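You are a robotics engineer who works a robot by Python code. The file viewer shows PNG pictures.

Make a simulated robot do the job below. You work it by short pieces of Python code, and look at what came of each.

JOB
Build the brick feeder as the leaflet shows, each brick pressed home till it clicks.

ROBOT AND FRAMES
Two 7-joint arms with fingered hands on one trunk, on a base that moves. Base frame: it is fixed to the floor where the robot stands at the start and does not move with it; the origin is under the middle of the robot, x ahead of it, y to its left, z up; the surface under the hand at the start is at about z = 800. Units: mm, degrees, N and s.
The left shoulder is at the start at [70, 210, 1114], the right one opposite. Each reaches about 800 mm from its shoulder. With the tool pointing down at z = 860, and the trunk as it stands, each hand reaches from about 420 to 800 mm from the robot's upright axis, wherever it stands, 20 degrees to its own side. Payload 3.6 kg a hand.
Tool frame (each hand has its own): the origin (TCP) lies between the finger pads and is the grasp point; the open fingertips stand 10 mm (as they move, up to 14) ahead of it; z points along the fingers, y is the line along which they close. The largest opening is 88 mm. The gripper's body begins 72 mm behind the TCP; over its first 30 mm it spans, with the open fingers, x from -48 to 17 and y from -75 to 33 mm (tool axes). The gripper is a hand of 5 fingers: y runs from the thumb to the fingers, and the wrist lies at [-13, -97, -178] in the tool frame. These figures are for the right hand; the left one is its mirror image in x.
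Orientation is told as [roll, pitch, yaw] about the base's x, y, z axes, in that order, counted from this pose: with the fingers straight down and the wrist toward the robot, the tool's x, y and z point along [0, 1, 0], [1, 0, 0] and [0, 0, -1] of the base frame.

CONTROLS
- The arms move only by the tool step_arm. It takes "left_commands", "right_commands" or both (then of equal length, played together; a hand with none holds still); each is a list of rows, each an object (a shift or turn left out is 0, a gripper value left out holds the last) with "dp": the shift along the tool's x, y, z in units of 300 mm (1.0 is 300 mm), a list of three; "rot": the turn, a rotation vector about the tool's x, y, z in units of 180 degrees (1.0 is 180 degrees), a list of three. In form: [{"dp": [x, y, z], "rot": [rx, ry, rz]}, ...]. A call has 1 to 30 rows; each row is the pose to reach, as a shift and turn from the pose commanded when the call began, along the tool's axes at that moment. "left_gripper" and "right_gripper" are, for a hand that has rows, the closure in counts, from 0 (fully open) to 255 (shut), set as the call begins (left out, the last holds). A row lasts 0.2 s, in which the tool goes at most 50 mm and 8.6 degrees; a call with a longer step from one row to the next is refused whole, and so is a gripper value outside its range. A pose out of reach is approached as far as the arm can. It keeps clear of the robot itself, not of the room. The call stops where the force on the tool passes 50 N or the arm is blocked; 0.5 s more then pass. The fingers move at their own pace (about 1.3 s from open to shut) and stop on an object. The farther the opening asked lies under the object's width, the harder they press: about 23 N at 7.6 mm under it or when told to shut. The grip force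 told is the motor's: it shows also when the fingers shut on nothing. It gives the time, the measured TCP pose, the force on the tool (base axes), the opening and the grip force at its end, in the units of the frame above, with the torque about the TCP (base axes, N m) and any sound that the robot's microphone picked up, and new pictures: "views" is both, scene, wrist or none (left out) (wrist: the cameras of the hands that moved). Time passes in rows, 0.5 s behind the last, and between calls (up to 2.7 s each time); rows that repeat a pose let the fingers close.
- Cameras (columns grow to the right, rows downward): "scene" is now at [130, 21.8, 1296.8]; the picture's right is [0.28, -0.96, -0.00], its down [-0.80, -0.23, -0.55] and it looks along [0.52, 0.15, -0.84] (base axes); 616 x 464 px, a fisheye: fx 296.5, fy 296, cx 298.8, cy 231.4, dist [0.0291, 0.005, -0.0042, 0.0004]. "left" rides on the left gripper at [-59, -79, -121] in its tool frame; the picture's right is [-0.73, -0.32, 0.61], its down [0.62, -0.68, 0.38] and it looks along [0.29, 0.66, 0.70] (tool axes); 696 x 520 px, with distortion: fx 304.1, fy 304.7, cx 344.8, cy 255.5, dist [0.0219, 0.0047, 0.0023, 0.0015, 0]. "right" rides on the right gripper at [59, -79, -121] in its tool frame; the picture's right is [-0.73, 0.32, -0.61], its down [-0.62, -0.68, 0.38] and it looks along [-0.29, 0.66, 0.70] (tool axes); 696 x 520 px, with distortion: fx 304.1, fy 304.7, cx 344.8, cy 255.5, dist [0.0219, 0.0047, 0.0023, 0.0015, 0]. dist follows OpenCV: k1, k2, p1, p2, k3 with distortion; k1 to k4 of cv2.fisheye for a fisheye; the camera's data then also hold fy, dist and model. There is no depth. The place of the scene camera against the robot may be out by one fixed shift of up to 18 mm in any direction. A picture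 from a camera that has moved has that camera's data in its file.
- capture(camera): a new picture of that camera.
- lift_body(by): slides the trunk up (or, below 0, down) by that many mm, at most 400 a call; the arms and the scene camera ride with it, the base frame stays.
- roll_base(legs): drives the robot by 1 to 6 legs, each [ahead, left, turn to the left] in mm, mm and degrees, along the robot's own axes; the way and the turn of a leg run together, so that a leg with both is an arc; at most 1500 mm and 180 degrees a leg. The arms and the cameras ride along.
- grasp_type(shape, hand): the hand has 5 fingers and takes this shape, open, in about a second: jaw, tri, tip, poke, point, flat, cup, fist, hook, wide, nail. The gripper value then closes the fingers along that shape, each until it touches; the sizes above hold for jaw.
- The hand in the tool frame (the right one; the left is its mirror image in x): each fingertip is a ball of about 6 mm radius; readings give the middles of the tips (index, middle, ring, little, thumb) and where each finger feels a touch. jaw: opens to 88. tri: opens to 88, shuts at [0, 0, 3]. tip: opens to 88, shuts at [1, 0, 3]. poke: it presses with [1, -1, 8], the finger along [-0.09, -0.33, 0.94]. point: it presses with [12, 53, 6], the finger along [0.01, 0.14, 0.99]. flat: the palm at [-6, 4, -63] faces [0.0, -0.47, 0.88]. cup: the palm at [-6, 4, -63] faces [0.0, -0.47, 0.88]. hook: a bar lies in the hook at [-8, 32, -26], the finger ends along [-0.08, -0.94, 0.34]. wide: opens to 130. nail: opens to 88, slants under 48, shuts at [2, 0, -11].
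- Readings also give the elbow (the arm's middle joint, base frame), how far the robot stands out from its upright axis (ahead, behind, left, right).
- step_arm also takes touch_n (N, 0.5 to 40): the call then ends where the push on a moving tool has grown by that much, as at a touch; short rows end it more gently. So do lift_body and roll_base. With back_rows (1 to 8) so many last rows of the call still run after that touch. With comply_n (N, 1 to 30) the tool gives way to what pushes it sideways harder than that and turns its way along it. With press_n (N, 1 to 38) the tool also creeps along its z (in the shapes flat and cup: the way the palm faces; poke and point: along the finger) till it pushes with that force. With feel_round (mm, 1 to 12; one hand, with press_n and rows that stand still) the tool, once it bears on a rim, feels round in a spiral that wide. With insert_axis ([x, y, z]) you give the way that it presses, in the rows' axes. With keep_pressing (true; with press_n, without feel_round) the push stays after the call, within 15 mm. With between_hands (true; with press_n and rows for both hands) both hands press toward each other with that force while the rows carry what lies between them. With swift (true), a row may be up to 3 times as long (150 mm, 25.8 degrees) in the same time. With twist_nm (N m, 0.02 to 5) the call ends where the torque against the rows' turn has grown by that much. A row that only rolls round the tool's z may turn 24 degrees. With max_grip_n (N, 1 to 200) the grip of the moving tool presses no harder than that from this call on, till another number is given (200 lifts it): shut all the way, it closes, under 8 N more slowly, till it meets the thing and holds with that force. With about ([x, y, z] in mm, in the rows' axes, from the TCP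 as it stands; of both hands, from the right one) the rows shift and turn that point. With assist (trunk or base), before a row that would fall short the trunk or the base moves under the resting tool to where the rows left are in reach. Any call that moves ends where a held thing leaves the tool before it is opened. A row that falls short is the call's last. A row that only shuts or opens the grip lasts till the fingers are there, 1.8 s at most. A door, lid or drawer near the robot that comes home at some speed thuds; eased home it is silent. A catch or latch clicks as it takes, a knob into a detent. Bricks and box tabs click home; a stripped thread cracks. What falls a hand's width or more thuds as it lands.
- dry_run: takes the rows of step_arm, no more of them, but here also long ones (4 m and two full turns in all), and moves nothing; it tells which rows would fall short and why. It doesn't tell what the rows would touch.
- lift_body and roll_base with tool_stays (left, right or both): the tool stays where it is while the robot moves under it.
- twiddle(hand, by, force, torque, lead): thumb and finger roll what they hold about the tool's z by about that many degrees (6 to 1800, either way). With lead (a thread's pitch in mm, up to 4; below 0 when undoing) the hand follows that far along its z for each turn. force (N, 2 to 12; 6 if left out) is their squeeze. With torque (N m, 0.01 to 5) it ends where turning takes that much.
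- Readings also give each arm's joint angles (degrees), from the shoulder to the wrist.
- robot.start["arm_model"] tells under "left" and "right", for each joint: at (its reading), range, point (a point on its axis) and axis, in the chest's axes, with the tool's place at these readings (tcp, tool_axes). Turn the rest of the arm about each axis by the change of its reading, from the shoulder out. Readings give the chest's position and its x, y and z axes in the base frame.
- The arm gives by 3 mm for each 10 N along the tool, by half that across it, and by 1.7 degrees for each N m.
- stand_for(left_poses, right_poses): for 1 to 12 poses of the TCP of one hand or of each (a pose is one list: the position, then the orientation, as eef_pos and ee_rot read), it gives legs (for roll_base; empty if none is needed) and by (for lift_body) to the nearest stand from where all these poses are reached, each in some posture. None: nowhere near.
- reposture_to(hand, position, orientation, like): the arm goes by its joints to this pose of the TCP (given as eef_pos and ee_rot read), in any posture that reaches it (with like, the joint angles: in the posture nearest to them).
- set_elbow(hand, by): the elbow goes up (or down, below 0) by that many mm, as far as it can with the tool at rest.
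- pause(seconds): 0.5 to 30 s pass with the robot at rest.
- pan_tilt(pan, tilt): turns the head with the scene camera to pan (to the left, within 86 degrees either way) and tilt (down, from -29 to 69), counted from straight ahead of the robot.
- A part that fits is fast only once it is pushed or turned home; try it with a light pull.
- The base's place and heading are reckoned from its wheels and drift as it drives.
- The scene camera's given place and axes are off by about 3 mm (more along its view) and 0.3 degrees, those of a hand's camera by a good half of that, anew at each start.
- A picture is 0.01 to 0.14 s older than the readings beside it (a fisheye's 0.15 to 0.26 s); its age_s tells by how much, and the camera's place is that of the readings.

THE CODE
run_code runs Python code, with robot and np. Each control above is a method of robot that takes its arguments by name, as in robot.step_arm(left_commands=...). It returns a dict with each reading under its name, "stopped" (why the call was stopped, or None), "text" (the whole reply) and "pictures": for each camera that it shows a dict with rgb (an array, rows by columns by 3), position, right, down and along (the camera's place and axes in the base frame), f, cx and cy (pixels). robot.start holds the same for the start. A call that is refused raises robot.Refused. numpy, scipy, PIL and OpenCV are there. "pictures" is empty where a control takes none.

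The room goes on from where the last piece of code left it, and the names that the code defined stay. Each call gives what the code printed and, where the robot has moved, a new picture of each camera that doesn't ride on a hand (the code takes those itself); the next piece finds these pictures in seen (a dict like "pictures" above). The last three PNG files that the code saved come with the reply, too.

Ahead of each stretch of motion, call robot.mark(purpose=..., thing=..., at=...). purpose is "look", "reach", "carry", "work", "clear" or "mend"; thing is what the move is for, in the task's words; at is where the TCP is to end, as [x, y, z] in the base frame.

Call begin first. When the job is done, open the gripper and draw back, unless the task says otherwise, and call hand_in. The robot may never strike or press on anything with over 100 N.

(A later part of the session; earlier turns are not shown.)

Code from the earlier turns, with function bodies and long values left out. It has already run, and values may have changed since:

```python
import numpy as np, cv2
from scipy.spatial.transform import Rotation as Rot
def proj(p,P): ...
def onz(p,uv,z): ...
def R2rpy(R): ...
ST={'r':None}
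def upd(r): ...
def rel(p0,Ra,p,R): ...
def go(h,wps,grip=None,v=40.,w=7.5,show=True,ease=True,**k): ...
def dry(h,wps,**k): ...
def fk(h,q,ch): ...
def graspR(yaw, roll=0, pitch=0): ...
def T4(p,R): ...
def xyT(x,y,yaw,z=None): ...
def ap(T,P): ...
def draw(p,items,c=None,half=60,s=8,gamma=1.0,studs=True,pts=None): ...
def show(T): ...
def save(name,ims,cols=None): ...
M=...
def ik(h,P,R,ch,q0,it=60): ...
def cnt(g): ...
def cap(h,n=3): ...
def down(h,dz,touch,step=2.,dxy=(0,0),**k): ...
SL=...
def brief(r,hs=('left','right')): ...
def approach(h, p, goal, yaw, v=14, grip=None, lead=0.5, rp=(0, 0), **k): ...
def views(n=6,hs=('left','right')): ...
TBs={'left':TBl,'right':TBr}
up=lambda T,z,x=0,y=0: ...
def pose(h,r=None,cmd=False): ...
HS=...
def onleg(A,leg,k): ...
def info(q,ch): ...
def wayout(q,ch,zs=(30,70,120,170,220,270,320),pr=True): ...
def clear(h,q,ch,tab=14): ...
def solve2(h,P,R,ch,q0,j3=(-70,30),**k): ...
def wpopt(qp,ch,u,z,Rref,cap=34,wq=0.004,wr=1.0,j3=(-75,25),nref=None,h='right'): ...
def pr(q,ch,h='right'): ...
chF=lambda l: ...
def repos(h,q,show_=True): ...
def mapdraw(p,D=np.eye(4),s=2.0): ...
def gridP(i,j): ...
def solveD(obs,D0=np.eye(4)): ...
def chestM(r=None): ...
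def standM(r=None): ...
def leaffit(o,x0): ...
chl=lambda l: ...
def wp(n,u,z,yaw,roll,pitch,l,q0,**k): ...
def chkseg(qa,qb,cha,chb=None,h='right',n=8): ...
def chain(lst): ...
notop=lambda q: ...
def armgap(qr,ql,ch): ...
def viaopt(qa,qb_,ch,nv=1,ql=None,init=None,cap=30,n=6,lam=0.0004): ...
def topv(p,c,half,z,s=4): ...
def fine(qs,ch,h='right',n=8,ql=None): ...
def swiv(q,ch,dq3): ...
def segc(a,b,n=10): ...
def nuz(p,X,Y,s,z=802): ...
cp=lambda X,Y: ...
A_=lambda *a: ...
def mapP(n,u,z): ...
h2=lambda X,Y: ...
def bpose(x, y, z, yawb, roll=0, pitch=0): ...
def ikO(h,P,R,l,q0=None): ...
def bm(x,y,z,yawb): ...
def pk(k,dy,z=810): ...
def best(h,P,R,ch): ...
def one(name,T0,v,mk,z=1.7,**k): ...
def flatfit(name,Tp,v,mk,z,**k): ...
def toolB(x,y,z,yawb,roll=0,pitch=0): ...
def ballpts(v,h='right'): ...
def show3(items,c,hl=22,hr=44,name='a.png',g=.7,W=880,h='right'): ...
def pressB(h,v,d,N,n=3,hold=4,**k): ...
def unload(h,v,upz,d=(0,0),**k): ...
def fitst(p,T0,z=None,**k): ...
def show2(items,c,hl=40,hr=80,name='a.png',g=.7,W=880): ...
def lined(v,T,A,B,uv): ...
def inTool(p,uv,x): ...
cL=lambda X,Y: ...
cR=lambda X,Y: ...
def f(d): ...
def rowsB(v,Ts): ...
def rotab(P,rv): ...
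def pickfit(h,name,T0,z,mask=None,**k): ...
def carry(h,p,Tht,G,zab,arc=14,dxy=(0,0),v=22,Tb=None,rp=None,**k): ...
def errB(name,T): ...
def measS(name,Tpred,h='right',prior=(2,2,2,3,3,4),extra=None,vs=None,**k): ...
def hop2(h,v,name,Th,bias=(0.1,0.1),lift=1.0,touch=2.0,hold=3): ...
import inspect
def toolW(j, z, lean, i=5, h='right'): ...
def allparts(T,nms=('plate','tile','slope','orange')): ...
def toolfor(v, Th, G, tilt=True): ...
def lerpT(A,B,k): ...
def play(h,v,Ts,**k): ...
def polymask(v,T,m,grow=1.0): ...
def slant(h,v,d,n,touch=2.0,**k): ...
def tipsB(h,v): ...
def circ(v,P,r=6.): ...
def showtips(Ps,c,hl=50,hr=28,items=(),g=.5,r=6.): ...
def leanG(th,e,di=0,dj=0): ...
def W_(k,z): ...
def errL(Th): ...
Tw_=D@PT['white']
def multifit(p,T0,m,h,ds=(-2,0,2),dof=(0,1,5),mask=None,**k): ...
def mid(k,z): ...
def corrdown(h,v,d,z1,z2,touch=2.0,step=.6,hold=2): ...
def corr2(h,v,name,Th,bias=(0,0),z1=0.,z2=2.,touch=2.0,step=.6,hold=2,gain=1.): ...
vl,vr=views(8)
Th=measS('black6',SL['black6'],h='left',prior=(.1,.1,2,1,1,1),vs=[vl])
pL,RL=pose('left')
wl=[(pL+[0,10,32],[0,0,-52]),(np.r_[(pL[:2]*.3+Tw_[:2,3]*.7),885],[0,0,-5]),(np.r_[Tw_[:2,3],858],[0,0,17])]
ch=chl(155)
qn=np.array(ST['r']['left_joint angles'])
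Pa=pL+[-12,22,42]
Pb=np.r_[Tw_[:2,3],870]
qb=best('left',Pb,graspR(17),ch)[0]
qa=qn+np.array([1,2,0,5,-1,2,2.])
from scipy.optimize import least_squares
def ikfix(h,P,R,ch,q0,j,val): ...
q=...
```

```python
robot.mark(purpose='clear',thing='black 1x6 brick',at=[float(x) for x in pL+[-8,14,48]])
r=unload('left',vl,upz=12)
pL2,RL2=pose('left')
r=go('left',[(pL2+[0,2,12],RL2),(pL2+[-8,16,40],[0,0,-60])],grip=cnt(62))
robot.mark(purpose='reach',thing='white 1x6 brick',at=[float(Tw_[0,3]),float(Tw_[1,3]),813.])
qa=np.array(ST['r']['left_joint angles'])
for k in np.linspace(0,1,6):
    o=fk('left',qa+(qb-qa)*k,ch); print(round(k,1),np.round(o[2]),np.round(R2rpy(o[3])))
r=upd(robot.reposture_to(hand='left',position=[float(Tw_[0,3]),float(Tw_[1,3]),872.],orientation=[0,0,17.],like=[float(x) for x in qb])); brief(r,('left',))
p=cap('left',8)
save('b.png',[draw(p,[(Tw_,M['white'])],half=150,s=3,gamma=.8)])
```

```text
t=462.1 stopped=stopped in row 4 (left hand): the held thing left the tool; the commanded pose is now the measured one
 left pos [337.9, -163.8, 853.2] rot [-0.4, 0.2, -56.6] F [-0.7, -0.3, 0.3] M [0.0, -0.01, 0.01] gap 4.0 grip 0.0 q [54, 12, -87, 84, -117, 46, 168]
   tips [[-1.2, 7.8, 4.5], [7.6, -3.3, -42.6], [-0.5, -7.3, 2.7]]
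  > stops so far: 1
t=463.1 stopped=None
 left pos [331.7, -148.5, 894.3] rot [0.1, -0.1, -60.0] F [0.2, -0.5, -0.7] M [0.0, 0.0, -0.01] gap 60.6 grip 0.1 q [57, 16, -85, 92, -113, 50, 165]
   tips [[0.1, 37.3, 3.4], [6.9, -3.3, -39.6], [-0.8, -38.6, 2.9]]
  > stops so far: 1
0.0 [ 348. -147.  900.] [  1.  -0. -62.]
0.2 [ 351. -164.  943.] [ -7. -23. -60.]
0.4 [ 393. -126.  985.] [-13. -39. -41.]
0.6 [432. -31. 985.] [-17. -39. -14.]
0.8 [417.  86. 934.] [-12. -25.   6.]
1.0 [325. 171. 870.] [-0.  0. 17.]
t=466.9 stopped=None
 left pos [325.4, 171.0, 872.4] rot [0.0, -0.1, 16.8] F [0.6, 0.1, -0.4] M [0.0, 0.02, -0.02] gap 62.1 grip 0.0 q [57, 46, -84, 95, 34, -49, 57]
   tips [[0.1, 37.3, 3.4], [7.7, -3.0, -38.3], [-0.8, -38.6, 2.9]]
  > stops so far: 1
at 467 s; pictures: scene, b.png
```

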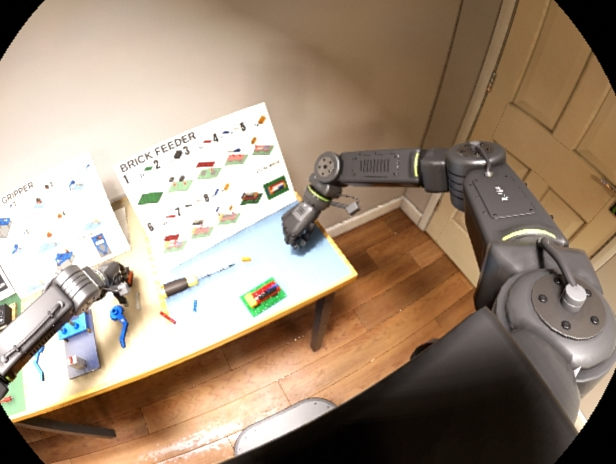

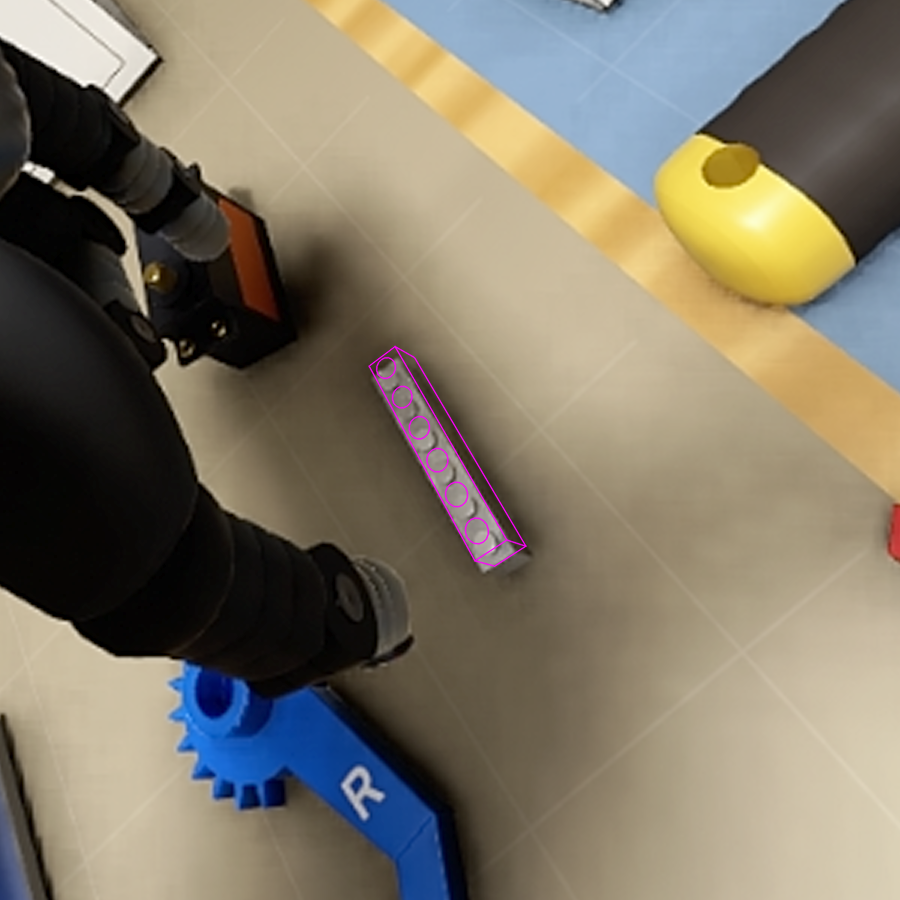

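```python
Tp=multifit(p,T4(np.r_[Tw_[:2,3],800.3],Tw_[:3,:3])@xyT(-3,0,0,0),M['white'],'left',inner=True)
c=proj(p,Tw_[:3,3]).ravel(); 
im=np.array(draw(p,[(Tp,M['white'])],half=150,s=3,gamma=.8)); 
c2=proj(p,Tp[:3,3]).ravel(); print(c,c2)
def px(u,v): return np.array([[round(c[0])-150+u/3,round(c[1])-150+v/3]])
Ti=np.linalg.inv(Tp)
for nm,(u,v),z in (('near foot',(297,335),800.3),('left foot',(243,368),800.3),('far foot',(262,215),800.3),('shaft',(160,277),840),('shaft',(160,277),830),('top near',(215,275),828),('jaw gear',(215,690),812),('jaw edge',(335,690),806)):
    print(nm,np.round(ap(Ti,onz(p,px(u,v),z))[0],1))
save('a.png',[im])
print(HS if len(HS)<30 else len(HS))
```

```text
[322.5  170.35 800.3    0.     0.    18.65] (0.14, 157) tool in part [   2.96    0.82   72.17 -179.95   -0.11   88.16]
[420.02 340.81] [421.76 344.55]
near foot [51.1 19.4  0. ]
left foot [53.9 37.7  0. ]
far foot [90.4 11.8  0. ]
shaft [62.7 28.7 39.7]
shaft [71.8 34.2 29.7]
top near [61.7 20.7 27.7]
jaw gear [-14.2  70.8  11.7]
jaw edge [-26.   46.4   5.7]
[[ -13.  -64. -134.   37.]
 [ -13.  -50. -113.   36.]
 [ -13.  -32.  -92.   33.]
 [  -2.  -12.  -78.   22.]
 [ -28.  -12.  -78.   22.]
 [   4.   14.  -62.   15.]
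 [ -14.   14.  -62.   17.]
 [ -34.   10.  -64.   16.]
 [   3.   33.  -26.    9.]
 [   3.   26.  -44.   11.]
 [ -12.   22.  -34.   11.]
 [ -24.   18.  -38.   11.]
 [ -36.   14.  -44.   11.]
 [  -9.    4.  -28.    9.]
 [ -22.    0.  -34.    9.]
 [ -32.   -2.  -40.    9.]
 [   3.  -42.  -62.   20.]
 [   2.  -38.  -35.   12.]
 [   1.  -27.  -12.    9.]
 [   2.   23.   -8.    8.]
 [  59.  -79. -121.   20.]
 [  64.  -90. -133.   25.]
 [  35.  -75. -130.   14.]]
at 467 s; pictures: a.png
```

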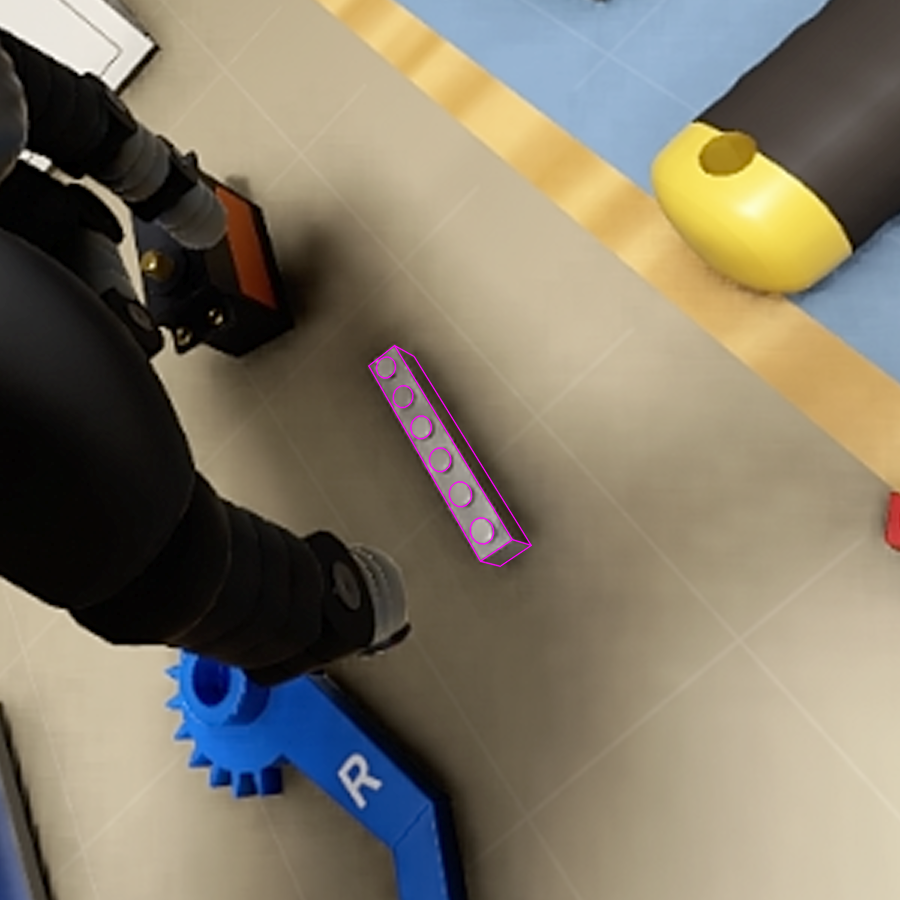

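```python
goal=ap(Tp,np.array([[1.,0.4,22.]]))[0]
r=approach('left',p,goal,show(Tp)[5],v=16)
p2=cap('left',8); Tp=multifit(p2,Tp,M['white'],'left',inner=True)
d=ap(Tp,np.array([[1.2,0.5,12.6]]))[0]-p2['tool'][:3,3]; print(d)
p0,Ra=pose('left'); rows=[rel(p0,Ra,p0+d*k,Ra) for k in (.35,.7,1,1,1)]
r=upd(robot.step_arm(left_commands=rows,touch_n=2.5)); brief(r,('left',))
p3=cap('left',8); Tp=multifit(p3,Tp,M['white'],'left',inner=True)
save('a.png',[draw(p3,[(Tp,M['white'])],half=130,s=3,gamma=.8)])
```

```text
t=468.5 stopped=None
 left pos [324.5, 169.0, 822.2] rot [0.0, 0.3, 18.7] F [1.1, -1.0, -0.3] M [0.0, 0.01, 0.01] gap 62.1 grip 0.0 q [52, 42, -84, 88, 28, -46, 61]
   tips [[0.1, 37.3, 3.4], [7.7, -3.0, -38.3], [-0.8, -38.6, 2.9]]
  > stops so far: 1
[321.73 169.08 800.3    0.     0.    19.05] (0.25, 136) tool in part [   1.5     0.32   21.11 -179.81   -0.04   89.7 ]
[-0.35  0.07 -8.51]
t=469.6 stopped=None
 left pos [323.0, 170.1, 814.5] rot [0.0, 0.1, 18.8] F [0.1, 0.3, -0.4] M [0.04, 0.02, 0.0] gap 62.1 grip 0.1 q [51, 42, -84, 86, 27, -44, 61]
   tips [[0.1, 37.3, 3.4], [7.7, -3.0, -38.3], [-0.8, -38.6, 2.9]]
  > left_mean force: [0.1, 0.13, 0.18]
  > stops so far: 1
[321.84 168.77 800.3    0.     0.    19.05] (0.26, 141) tool in part [   1.32    1.43   12.66 -179.81    0.     89.66]
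at 470 s; pictures: scene, a.png
```

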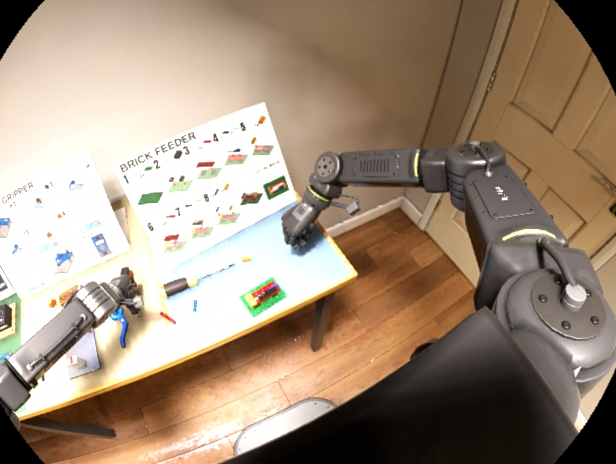

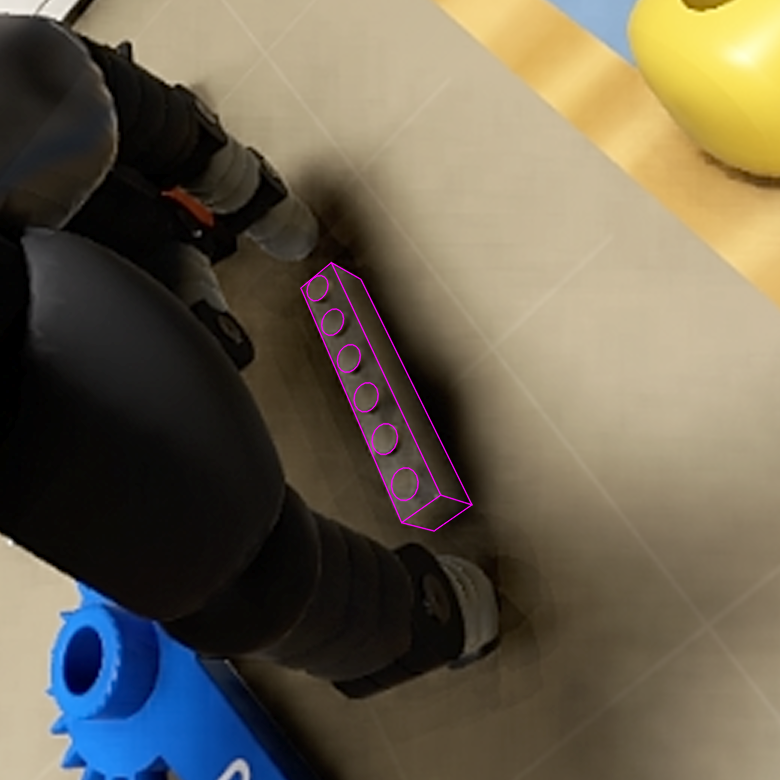

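```python
r=upd(robot.step_arm(left_commands=[{'dp':[-0.5/300,0,0.5/300]}]*2,left_gripper=255,max_grip_n=7)); brief(r,('left',))
r=upd(robot.step_arm(left_commands=[{'dp':[0,0,0]}])) if r['left_grasp_force']<5 else r
brief(r,('left',))
p3=cap('left',8); Tp=multifit(p3,Tp,M['white'],'left',inner=True); Tht=np.linalg.inv(p3['tool'])@Tp
save('a.png',[draw(p3,[(Tp,M['white'])],half=110,s=4,gamma=.7)])
Tb=TBs['left'].copy()
Tg=Tb@up(SL['white'],17,0,1)@np.linalg.inv(Tht); E=R2rpy(Tg[:3,:3]); Pg=Tg[:3,3]; print(Pg,E)
p0,Ra=pose('left'); y0=R2rpy(Ra)[2]
def mid(k,z,dx=0): return (np.r_[(p0+(Pg-p0)*k)[:2]+[dx,0],z],[0,0,y0+(E[2]-y0)*max(0,(k-.04)/.96)])
wps=[mid(0.0,p0[2]+14),mid(.04,860,-6),mid(.2,878,-14),mid(.85,875,-2),mid(1,Pg[2]+5),(Pg,[0,0,E[2]])]
dry('left',wps+[(Pg-[0,0,17],[0,0,E[2]])],v=34)
```

```text
t=471.3 stopped=None
 left pos [322.8, 169.6, 813.4] rot [0.0, 0.1, 18.8] F [0.7, -0.1, 2.5] M [0.0, -0.01, -0.01] gap 41.5 grip 6.9 q [51, 42, -84, 86, 27, -45, 61]
   tips [[-0.1, 25.0, 4.2], [6.7, -2.8, -43.9], [-0.1, -29.1, 2.2]]
  > left_touch: [[0.0, 22.8, 3.5], -, -, -, [-0.1, -25.4, 4.1]]
  > stops so far: 1
t=471.3 stopped=None
 left pos [322.8, 169.6, 813.4] rot [0.0, 0.1, 18.8] F [0.7, -0.1, 2.5] M [0.0, -0.01, -0.01] gap 41.5 grip 6.9 q [51, 42, -84, 86, 27, -45, 61]
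   tips [[-0.1, 25.0, 4.2], [6.7, -2.8, -43.9], [-0.1, -29.1, 2.2]]
  > left_touch: [[0.0, 22.8, 3.5], -, -, -, [-0.1, -25.4, 4.1]]
  > stops so far: 1
[318.87 167.82 800.3    0.     0.    18.77] (0.31, 112) tool in part [   4.02    0.7    12.77 -179.76   -0.07   89.96]
[ 354.44 -155.76  855.07] [  0.01   0.09 -56.03]
every row is in reach
left fingertips at the last pose, as now bent (base frame): [[369.0, -177.0, 833.0], [359.0, -150.0, 881.0], [369.0, -139.0, 887.0], [376.0, -133.0, 892.0], [338.0, -131.0, 835.0]]
at 471 s; pictures: scene, a.png
```

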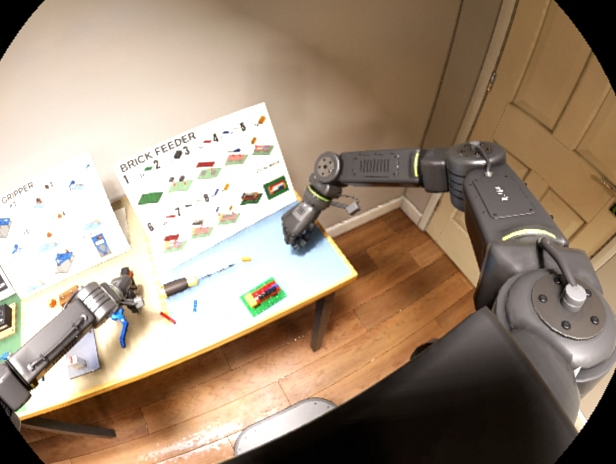

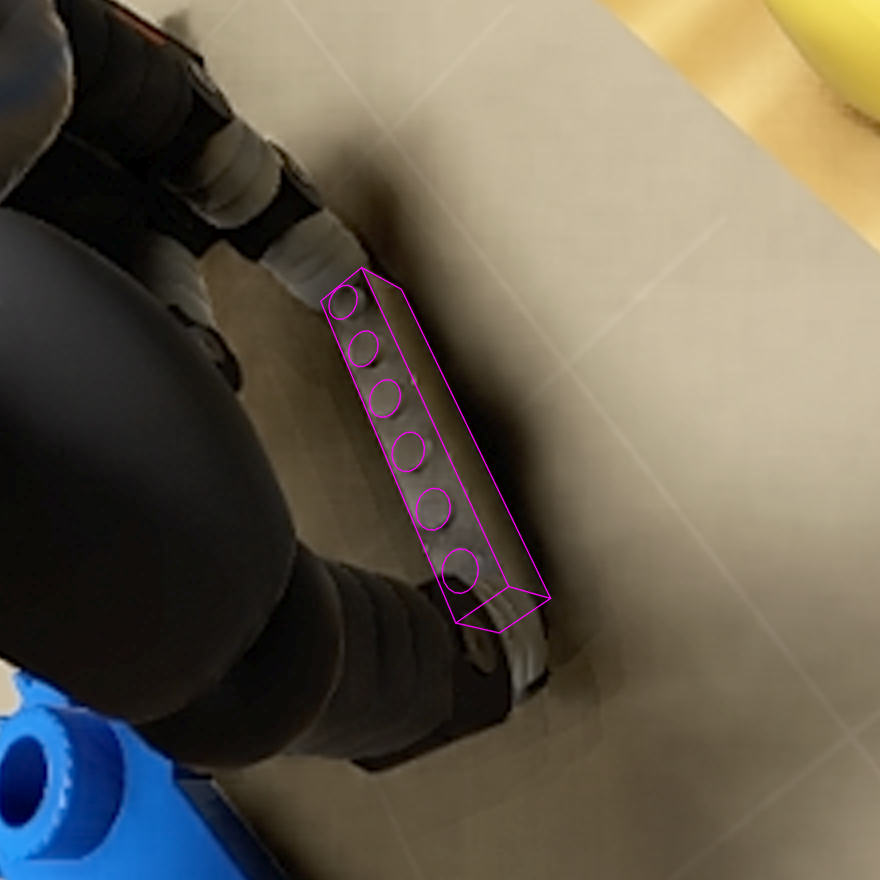

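```python
Tq=Tp.copy(); Tq[2,3]=801.7; Tq=Tq@xyT(-0.9,-0.7,0,0)
Tp=multifit(p3,Tq,M['white'],'left',inner=True,ds=(-1,0,1)); Tht=np.linalg.inv(p3['tool'])@Tp
Tg=Tb@up(SL['white'],17,0,1)@np.linalg.inv(Tht); E=R2rpy(Tg[:3,:3]); Pg=Tg[:3,3]; print(Pg,E)
wps=[mid(0.0,p0[2]+14),mid(.04,860,-6),mid(.2,878,-14),mid(.85,875,-2),mid(1,Pg[2]+5),(Pg,[0,0,E[2]])]
robot.mark(purpose='carry',thing='white 1x6 brick',at=[float(x) for x in Pg-[0,0,16]])
r=go('left',wps,v=34)
vl,vr=views(8)
Th=measS('white',vl['tool']@Tht,h='left',prior=(2,2,.5,4,3,3),vs=[vl])
show2([(Th,M['white'])],Th[:3,3]+[0,0,0],hl=110,hr=55,g=.7)
```

```text
[318.25 166.91 801.7    0.     0.    18.8 ] (0.35, 110) tool in part [   4.9     1.36   11.37 -179.76   -0.07   89.93]
[ 355.48 -156.12  853.68] [  0.01   0.09 -56.07]
t=472.4 stopped=stopped in row 4 (left hand): the held thing left the tool; the commanded pose is now the measured one
 left pos [321.6, 164.2, 839.2] rot [0.0, 0.2, 18.8] F [-0.6, 0.2, 0.6] M [0.02, 0.0, 0.0] gap 19.7 grip 0.1 q [52, 44, -82, 92, 28, -49, 60]
   tips [[-0.2, 13.6, 2.8], [6.8, -2.8, -40.2], [0.9, -16.3, 1.4]]
  > stops so far: 1
Traceback (most recent call last):
  File "code282", line 7, in <module>
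    vl,vr=views(8)
          ~~~~~^^^
  File "code57", line 17, in fitbase
    T,e=fit2([p],T,M['base'],dof=(0,1,2,5),rngs=(4,3,2),masks=[mk],studs=False)
        ~~~~^^^^^^^^^^^^^^^^^^^^^^^^^^^^^^^^^^^^^^^^^^^^^^^^^^^^^^^^^^^^^^^^^^^
ValueError: need at least one array to concatenate
at 473 s; pictures: scene
```

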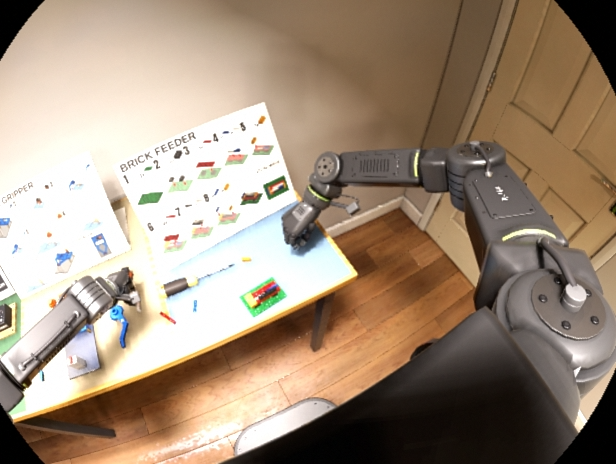

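```python
p=cap('left',8)
Tq=T4(np.r_[Tp[:2,3],800.3],Tp[:3,:3])
save('a.png',[draw(p,[(Tq,M['white'])],half=130,s=4,gamma=.7)]); print(ST['r']['text'])
```

```text
time: 472.4
left_eef_pos: [321.6, 164.2, 839.2]
left_ee_rot: [0.0, 0.2, 18.8]
left_wrist_force: [-0.6, 0.2, 0.6]
left_moment: [0.02, 0.0, 0.0]
left_finger_gap: 19.7
left_grasp_force: 0.1
left_shape: tip
left_fingertips: [[-0.2, 13.6, 2.8], [6.8, -2.8, -40.2], [21.1, -6.2, -45.7], [30.2, -6.9, -52.0], [0.9, -16.3, 1.4]]
left_joint angles: [51.8, 43.8, -82.1, 91.5, 28.2, -48.7, 60.4]
left_elbow: [-34.4, 233.4, 1120.3]
right_eef_pos: [448.0, -243.9, 863.1]
right_ee_rot: [-0.1, -0.2, 122.3]
right_wrist_force: [0.7, 0.6, -0.4]
right_moment: [0.0, 0.01, -0.01]
right_finger_gap: 5.9
right_grasp_force: 0.1
right_shape: tip
right_fingertips: [[0.2, 9.4, 3.0], [-6.1, -2.7, -39.2], [-20.8, -6.1, -45.7], [-29.9, -6.8, -51.7], [0.2, -9.4, 2.1]]
right_joint angles: [69.0, 50.2, -99.9, 75.2, 126.0, -54.8, -92.2]
right_elbow: [332.5, -506.7, 1184.2]
left joints allow a turn about the tool's z of: [30.0, -120.0]
trunk travel left (down, up): [-802.0, 138.0]
robot x, y, heading: [-96.2, -243.1, 25.9]
stands out: [591.0, 267.0, 472.0, 494.0]
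chest position: [-92.4, -240.1, 1266.2]
chest axes: [[0.9006, 0.4346, -0.0034], [-0.4346, 0.9006, 0.0002], [0.0031, 0.0013, 1.0]]
head pan, tilt: [-28.1, 52.0]
stops so far: 1
stopped in row 4 (left hand): the held thing left the tool; the commanded pose is now the measured one
at 473 s; pictures: a.png
```

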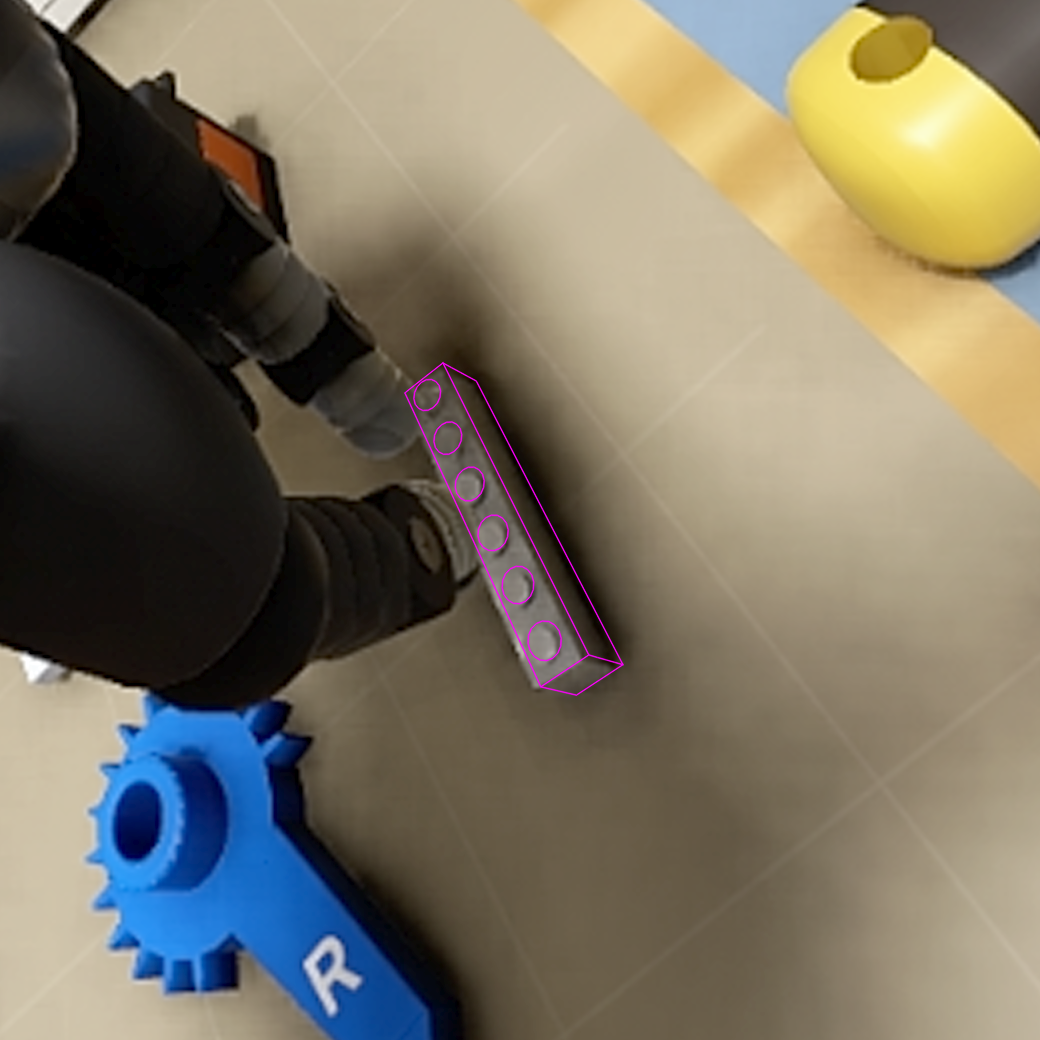

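```python
Tp=multifit(p,Tq,M['white'],'left',inner=True,ds=(-1,0,1))
robot.mark(purpose='mend',thing='white 1x6 brick',at=[float(Tp[0,3]),float(Tp[1,3]),811.5])
d=ap(Tp,np.array([[1.8,0.6,17.]]))[0]-p['tool'][:3,3]; print(d)
p0,Ra=pose('left'); rows=[rel(p0,Ra,p0+d*[kx,kx,kz],Ra) for kx,kz in ((.4,0),(.8,.1),(1,.35),(1,.7),(1,1))]
r=upd(robot.step_arm(left_commands=rows,left_gripper=cnt(62))); brief(r,('left',))
p2=cap('left',8); Tp=multifit(p2,Tp,M['white'],'left',inner=True,ds=(-1,0,1))
save('a.png',[draw(p2,[(Tp,M['white'])],half=110,s=4,gamma=.7)])
```

```text
[317.77 167.68 800.3    0.     0.    18.49] (0.28, 148) tool in part [   2.29   -2.06   36.07 -179.79   -0.12   90.3 ]
[ -1.31   2.36 -19.07]
t=474.6 stopped=None
 left pos [319.5, 167.8, 818.7] rot [0.0, 0.1, 18.8] F [-0.1, 0.5, 0.9] M [0.0, 0.02, -0.03] gap 63.2 grip 0.0 q [50, 43, -82, 88, 26, -46, 61]
   tips [[0.5, 37.6, 3.8], [7.6, -3.1, -39.5], [0.7, -38.3, 3.7]]
  > stops so far: 1
[319.25 166.5  800.3    0.     0.    18.4 ] (0.27, 143) tool in part [   1.27    0.11   18.81 -179.74   -0.03   90.34]
at 475 s; pictures: scene, a.png
```

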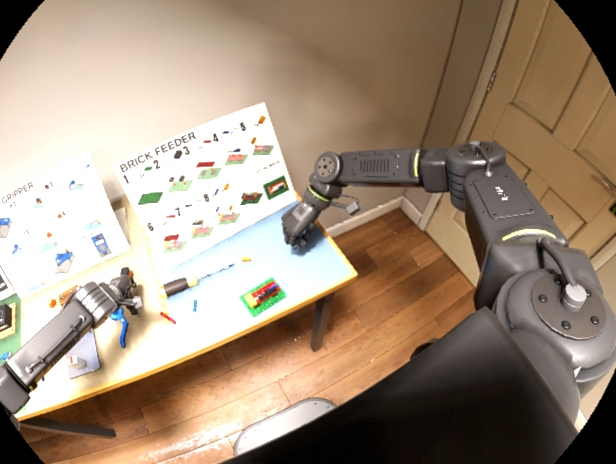

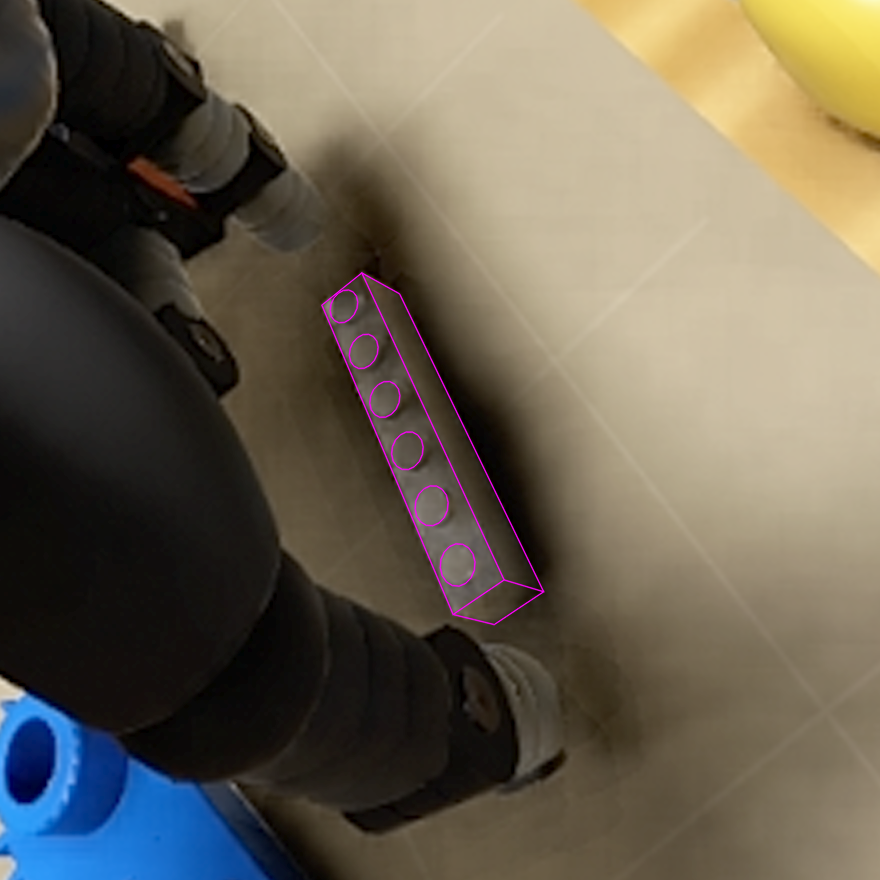

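```python
r=down('left',10.5,2.0,step=1.2,dxy=(0,0.3))
p3=cap('left',6); Tp=multifit(p3,Tp,M['white'],'left',inner=True,ds=(-1,0,1))
```

```text
t=477.3 stopped=stopped in row 9 (left hand): the force on the tool changed by as much as was asked; the commanded pose now lies on the row's line, as far along as the tool got
 left pos [320.1, 167.2, 810.2] rot [0.1, 0.0, 18.8] F [0.5, 0.3, 0.2] M [-0.01, -0.02, 0.03] gap 63.2 grip 0.1 q [49, 42, -82, 86, 26, -45, 61]
   tips [[0.5, 37.6, 3.8], [7.6, -3.1, -39.5], [0.7, -38.3, 3.7]]
  > stops so far: 1
[317.99 168.3  800.3    0.     0.    18.5 ] (0.24, 133) tool in part [   1.5     0.34    9.31 -179.75   -0.11   90.37]
at 477 s; pictures: scene
```

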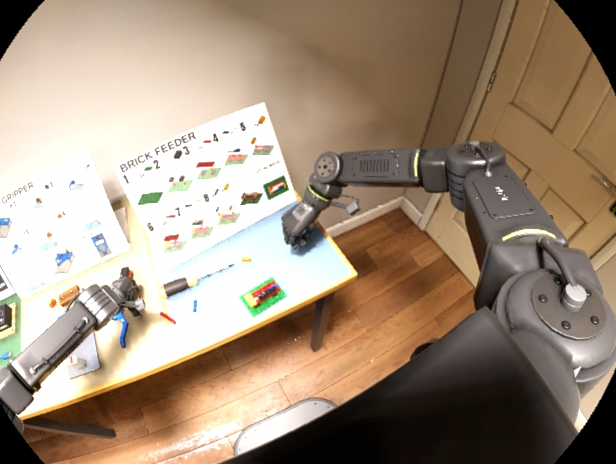

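```python
r=upd(robot.step_arm(left_commands=[{'dp':[0,0,-1.1/300]}]*3,left_gripper=255,max_grip_n=7)); brief(r,('left',))
p3=cap('left',8); Tq=Tp.copy(); Tq[2,3]=799.2; Tp=multifit(p3,Tq,M['white'],'left',inner=True,ds=(-2,0,2)); Tht=np.linalg.inv(p3['tool'])@Tp
save('a.png',[draw(p3,[(Tp,M['white'])],half=110,s=4,gamma=.7)])
```

```text
t=478.5 stopped=None
 left pos [320.2, 167.0, 810.3] rot [0.0, 0.0, 18.8] F [-0.3, -0.3, 0.4] M [0.01, 0.02, -0.03] gap 44.6 grip 6.6 q [49, 42, -82, 87, 26, -45, 61]
   tips [[0.4, 27.7, 4.6], [7.6, -3.1, -39.5], [0.2, -29.8, 3.1]]
  > left_mean force: [0.08, 0.0, 0.27]
  > left_touch: [[0.0, 23.8, 4.2], -, -, -, [-0.4, -24.5, 3.1]]
  > stops so far: 1
[317.88 169.19 799.2    0.     0.    18.43] (0.23, 117) tool in part [   1.41   -0.99   11.14 -179.84   -0.02   90.45]
at 479 s; pictures: scene, a.png
```

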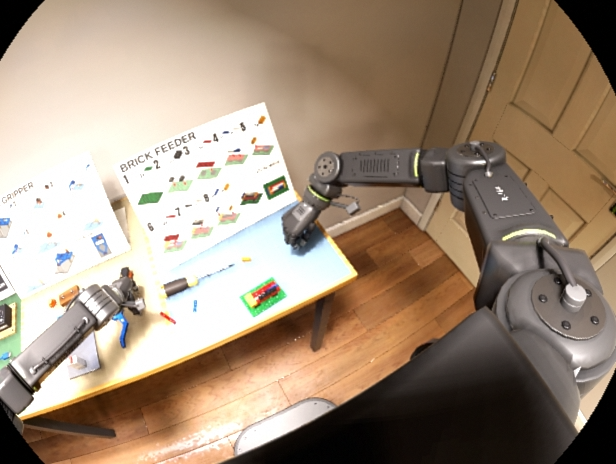

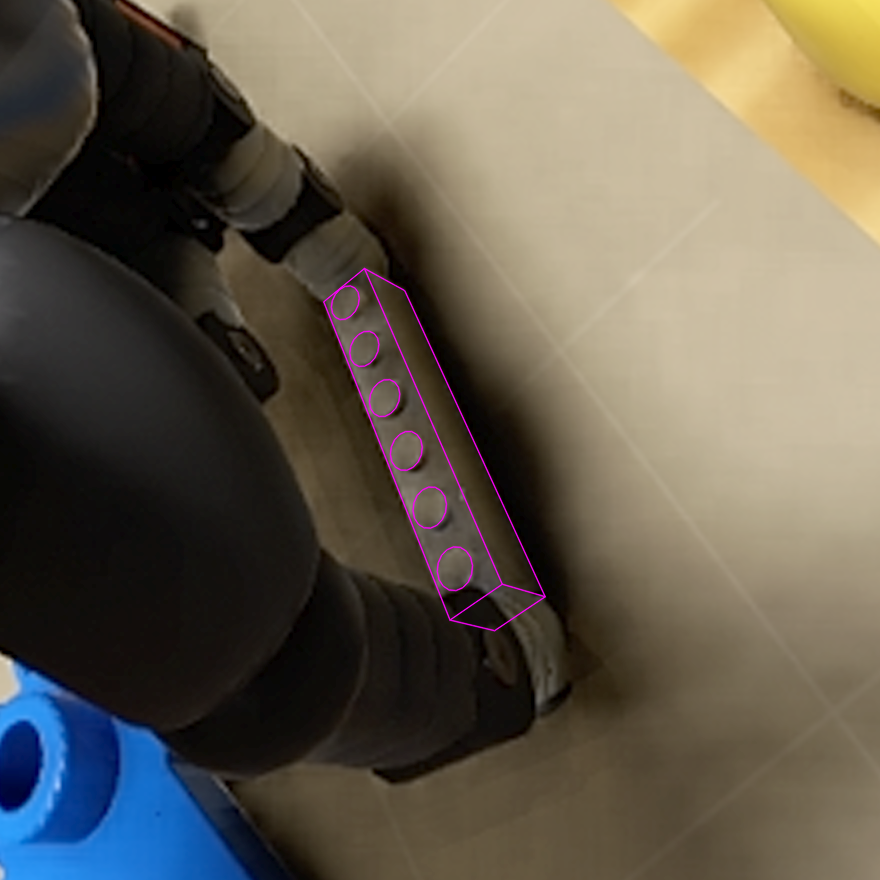

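```python
Tg=Tb@up(SL['white'],17,0,1)@np.linalg.inv(Tht); E=R2rpy(Tg[:3,:3]); Pg=Tg[:3,3]; print(Pg,E)
p0,Ra=pose('left'); y0=R2rpy(Ra)[2]
wps=[mid(0.0,p0[2]+14),mid(.04,860,-6),mid(.2,878,-14),mid(.85,875,-2),mid(1,Pg[2]+5),(Pg,[0,0,E[2]])]
robot.mark(purpose='carry',thing='white 1x6 brick',at=[float(x) for x in Pg-[0,0,16]])
r=go('left',wps,v=32)
if r['stopped'] is None:
    vl,vr=views(8)
    Th=measS('white',vl['tool']@Tht,h='left',prior=(2,2,.5,4,3,3),vs=[vl])
    show2([(Th,M['white'])],Th[:3,3]+[0,0,0],hl=110,hr=55,g=.7)
```

```text
[ 351.57 -154.54  853.43] [ -0.04   0.01 -55.55]
t=482.7 stopped=None
 left pos [352.3, -154.0, 852.9] rot [-0.1, -0.3, -55.3] F [-0.5, -0.3, 0.1] M [-0.03, -0.06, -0.02] gap 42.1 grip 7.1 q [65, 12, -100, 82, 72, -36, -8]
   tips [[-0.9, 27.0, 3.5], [7.1, -2.1, -49.4], [-0.9, -28.8, 3.1]]
  > left_touch: [[-1.5, 24.0, 3.6], -, -, -, [-0.7, -23.3, 2.6]]
  > stops so far: 1
base left [ 342.22 -151.01  800.3    -0.04   -0.11  -55.75] (0.11, 397)
base right [ 337.36 -153.29  799.61    0.      0.02  -55.81] (0.14, 466)
white err(i,j,z,r,p,yaw) [-0.73  3.46 16.72 -0.86 -1.39 -0.1 ] (0.12, 116)  pred [-1.32  4.49 16.71 -0.08 -0.14 -0.02]
at 483 s; pictures: scene, a.png
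```

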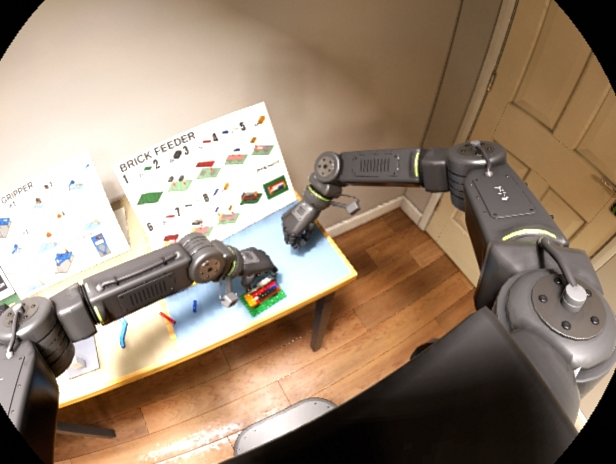

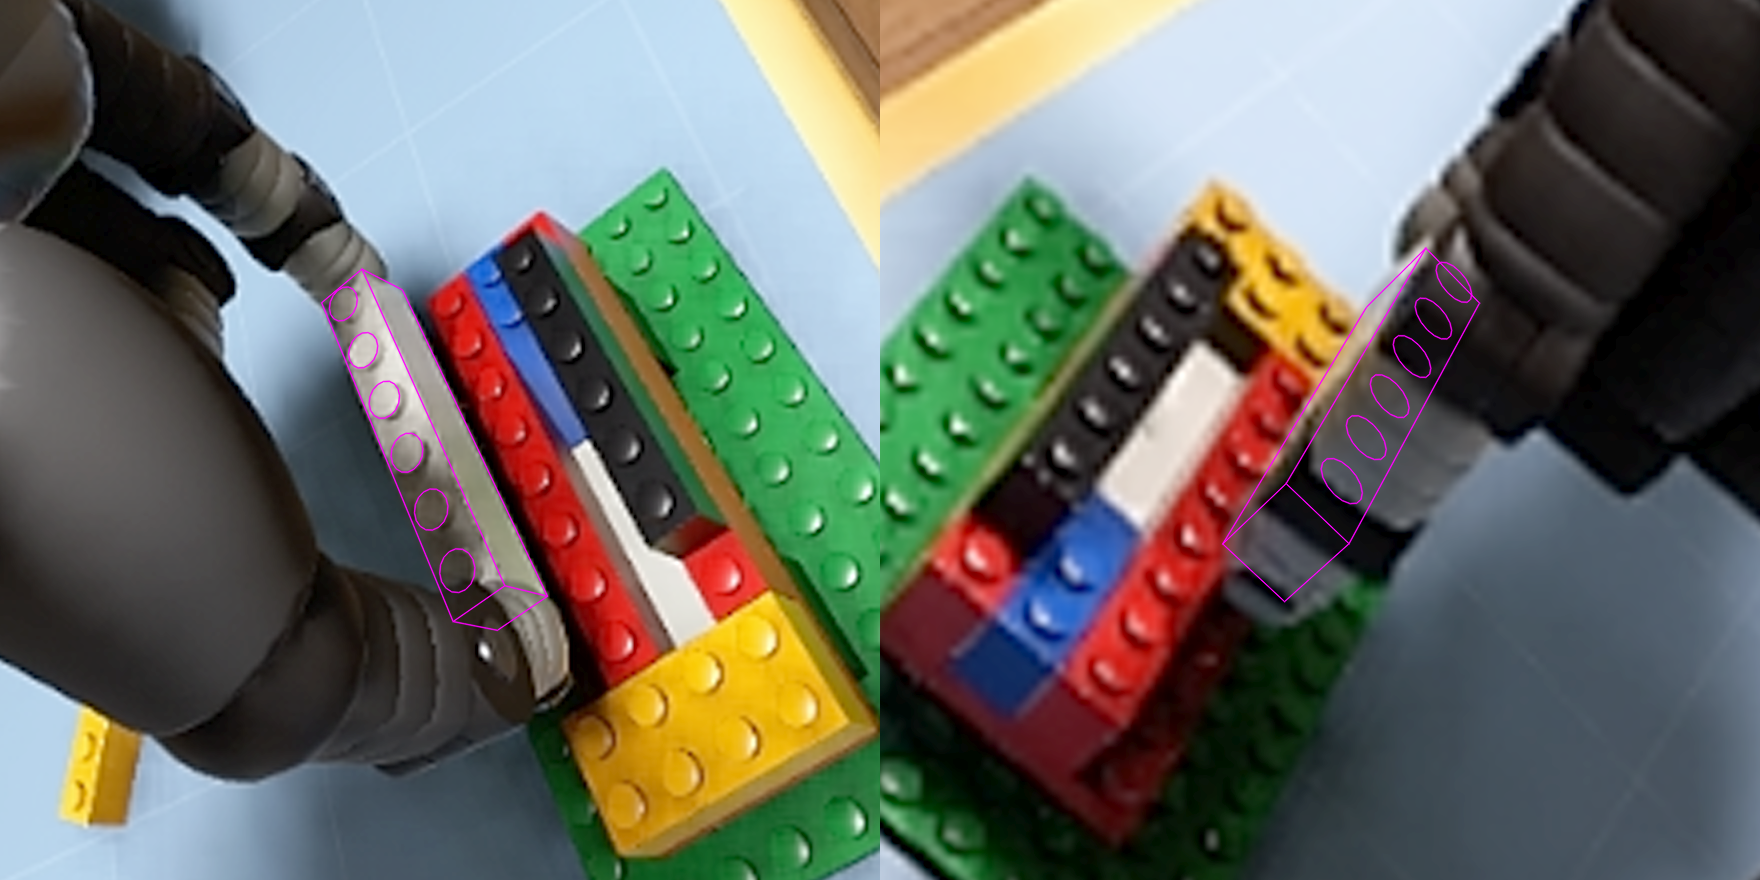

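```python
T0=vl['tool']; Tht=np.linalg.inv(T0)@Th
T1=toolfor(vl,Th,up(SL['white'],3.8))
r=play('left',vl,[lerpT(T0,T1,k) for k in (.25,.55,.85,1,1,1,1)])
vl,vr=views(8)
Th=measS('white',vl['tool']@Tht,h='left',prior=(2,2,.3,3,3,3),vs=[vl])
ex=[polymask(vl,Th,M['white'],.5)]
Tn=measS('black6',SL['black6'],h='left',prior=(2,2,.05,.1,.1,.1),vs=[vl],extra=ex)
show2([(Th,M['white'])],Th[:3,3]+[0,0,0],hl=110,hr=55,g=.7)
```

```text
t=484.2 stopped=None
 left pos [349.5, -155.4, 839.8] rot [0.7, 1.4, -55.4] F [0.3, 0.3, 0.4] M [-0.01, 0.03, -0.02] gap 42.0 grip 7.0 q [64, 10, -101, 80, 69, -36, -7]
   tips [[0.0, 26.9, 3.7], [7.1, -2.1, -49.4], [0.7, -27.6, 2.2]]
  > left_mean force: [0.03, -0.09, -0.44]
  > left_touch: [[0.3, 23.4, 3.7], -, -, -, [-0.7, -23.3, 2.5]]
  > stops so far: 1
base left [ 342.73 -150.95  799.08    0.     -0.12  -55.93] (0.13, 436)
base right [ 337.57 -153.54  799.84   -0.     -0.04  -55.84] (0.15, 486)
white err(i,j,z,r,p,yaw) [-1.11  0.92  3.21  0.54  1.54 -1.56] (0.12, 115)  pred [-1.23 -0.09  3.21  0.09  0.19 -0.12]
black6 err(i,j,z,r,p,yaw) [ 0.01  0.17 -0.01  0.03 -0.01  0.02] (0.2, 168)  pred [0. 0. 0. 0. 0. 0.]
at 484 s; pictures: scene, a.png
```

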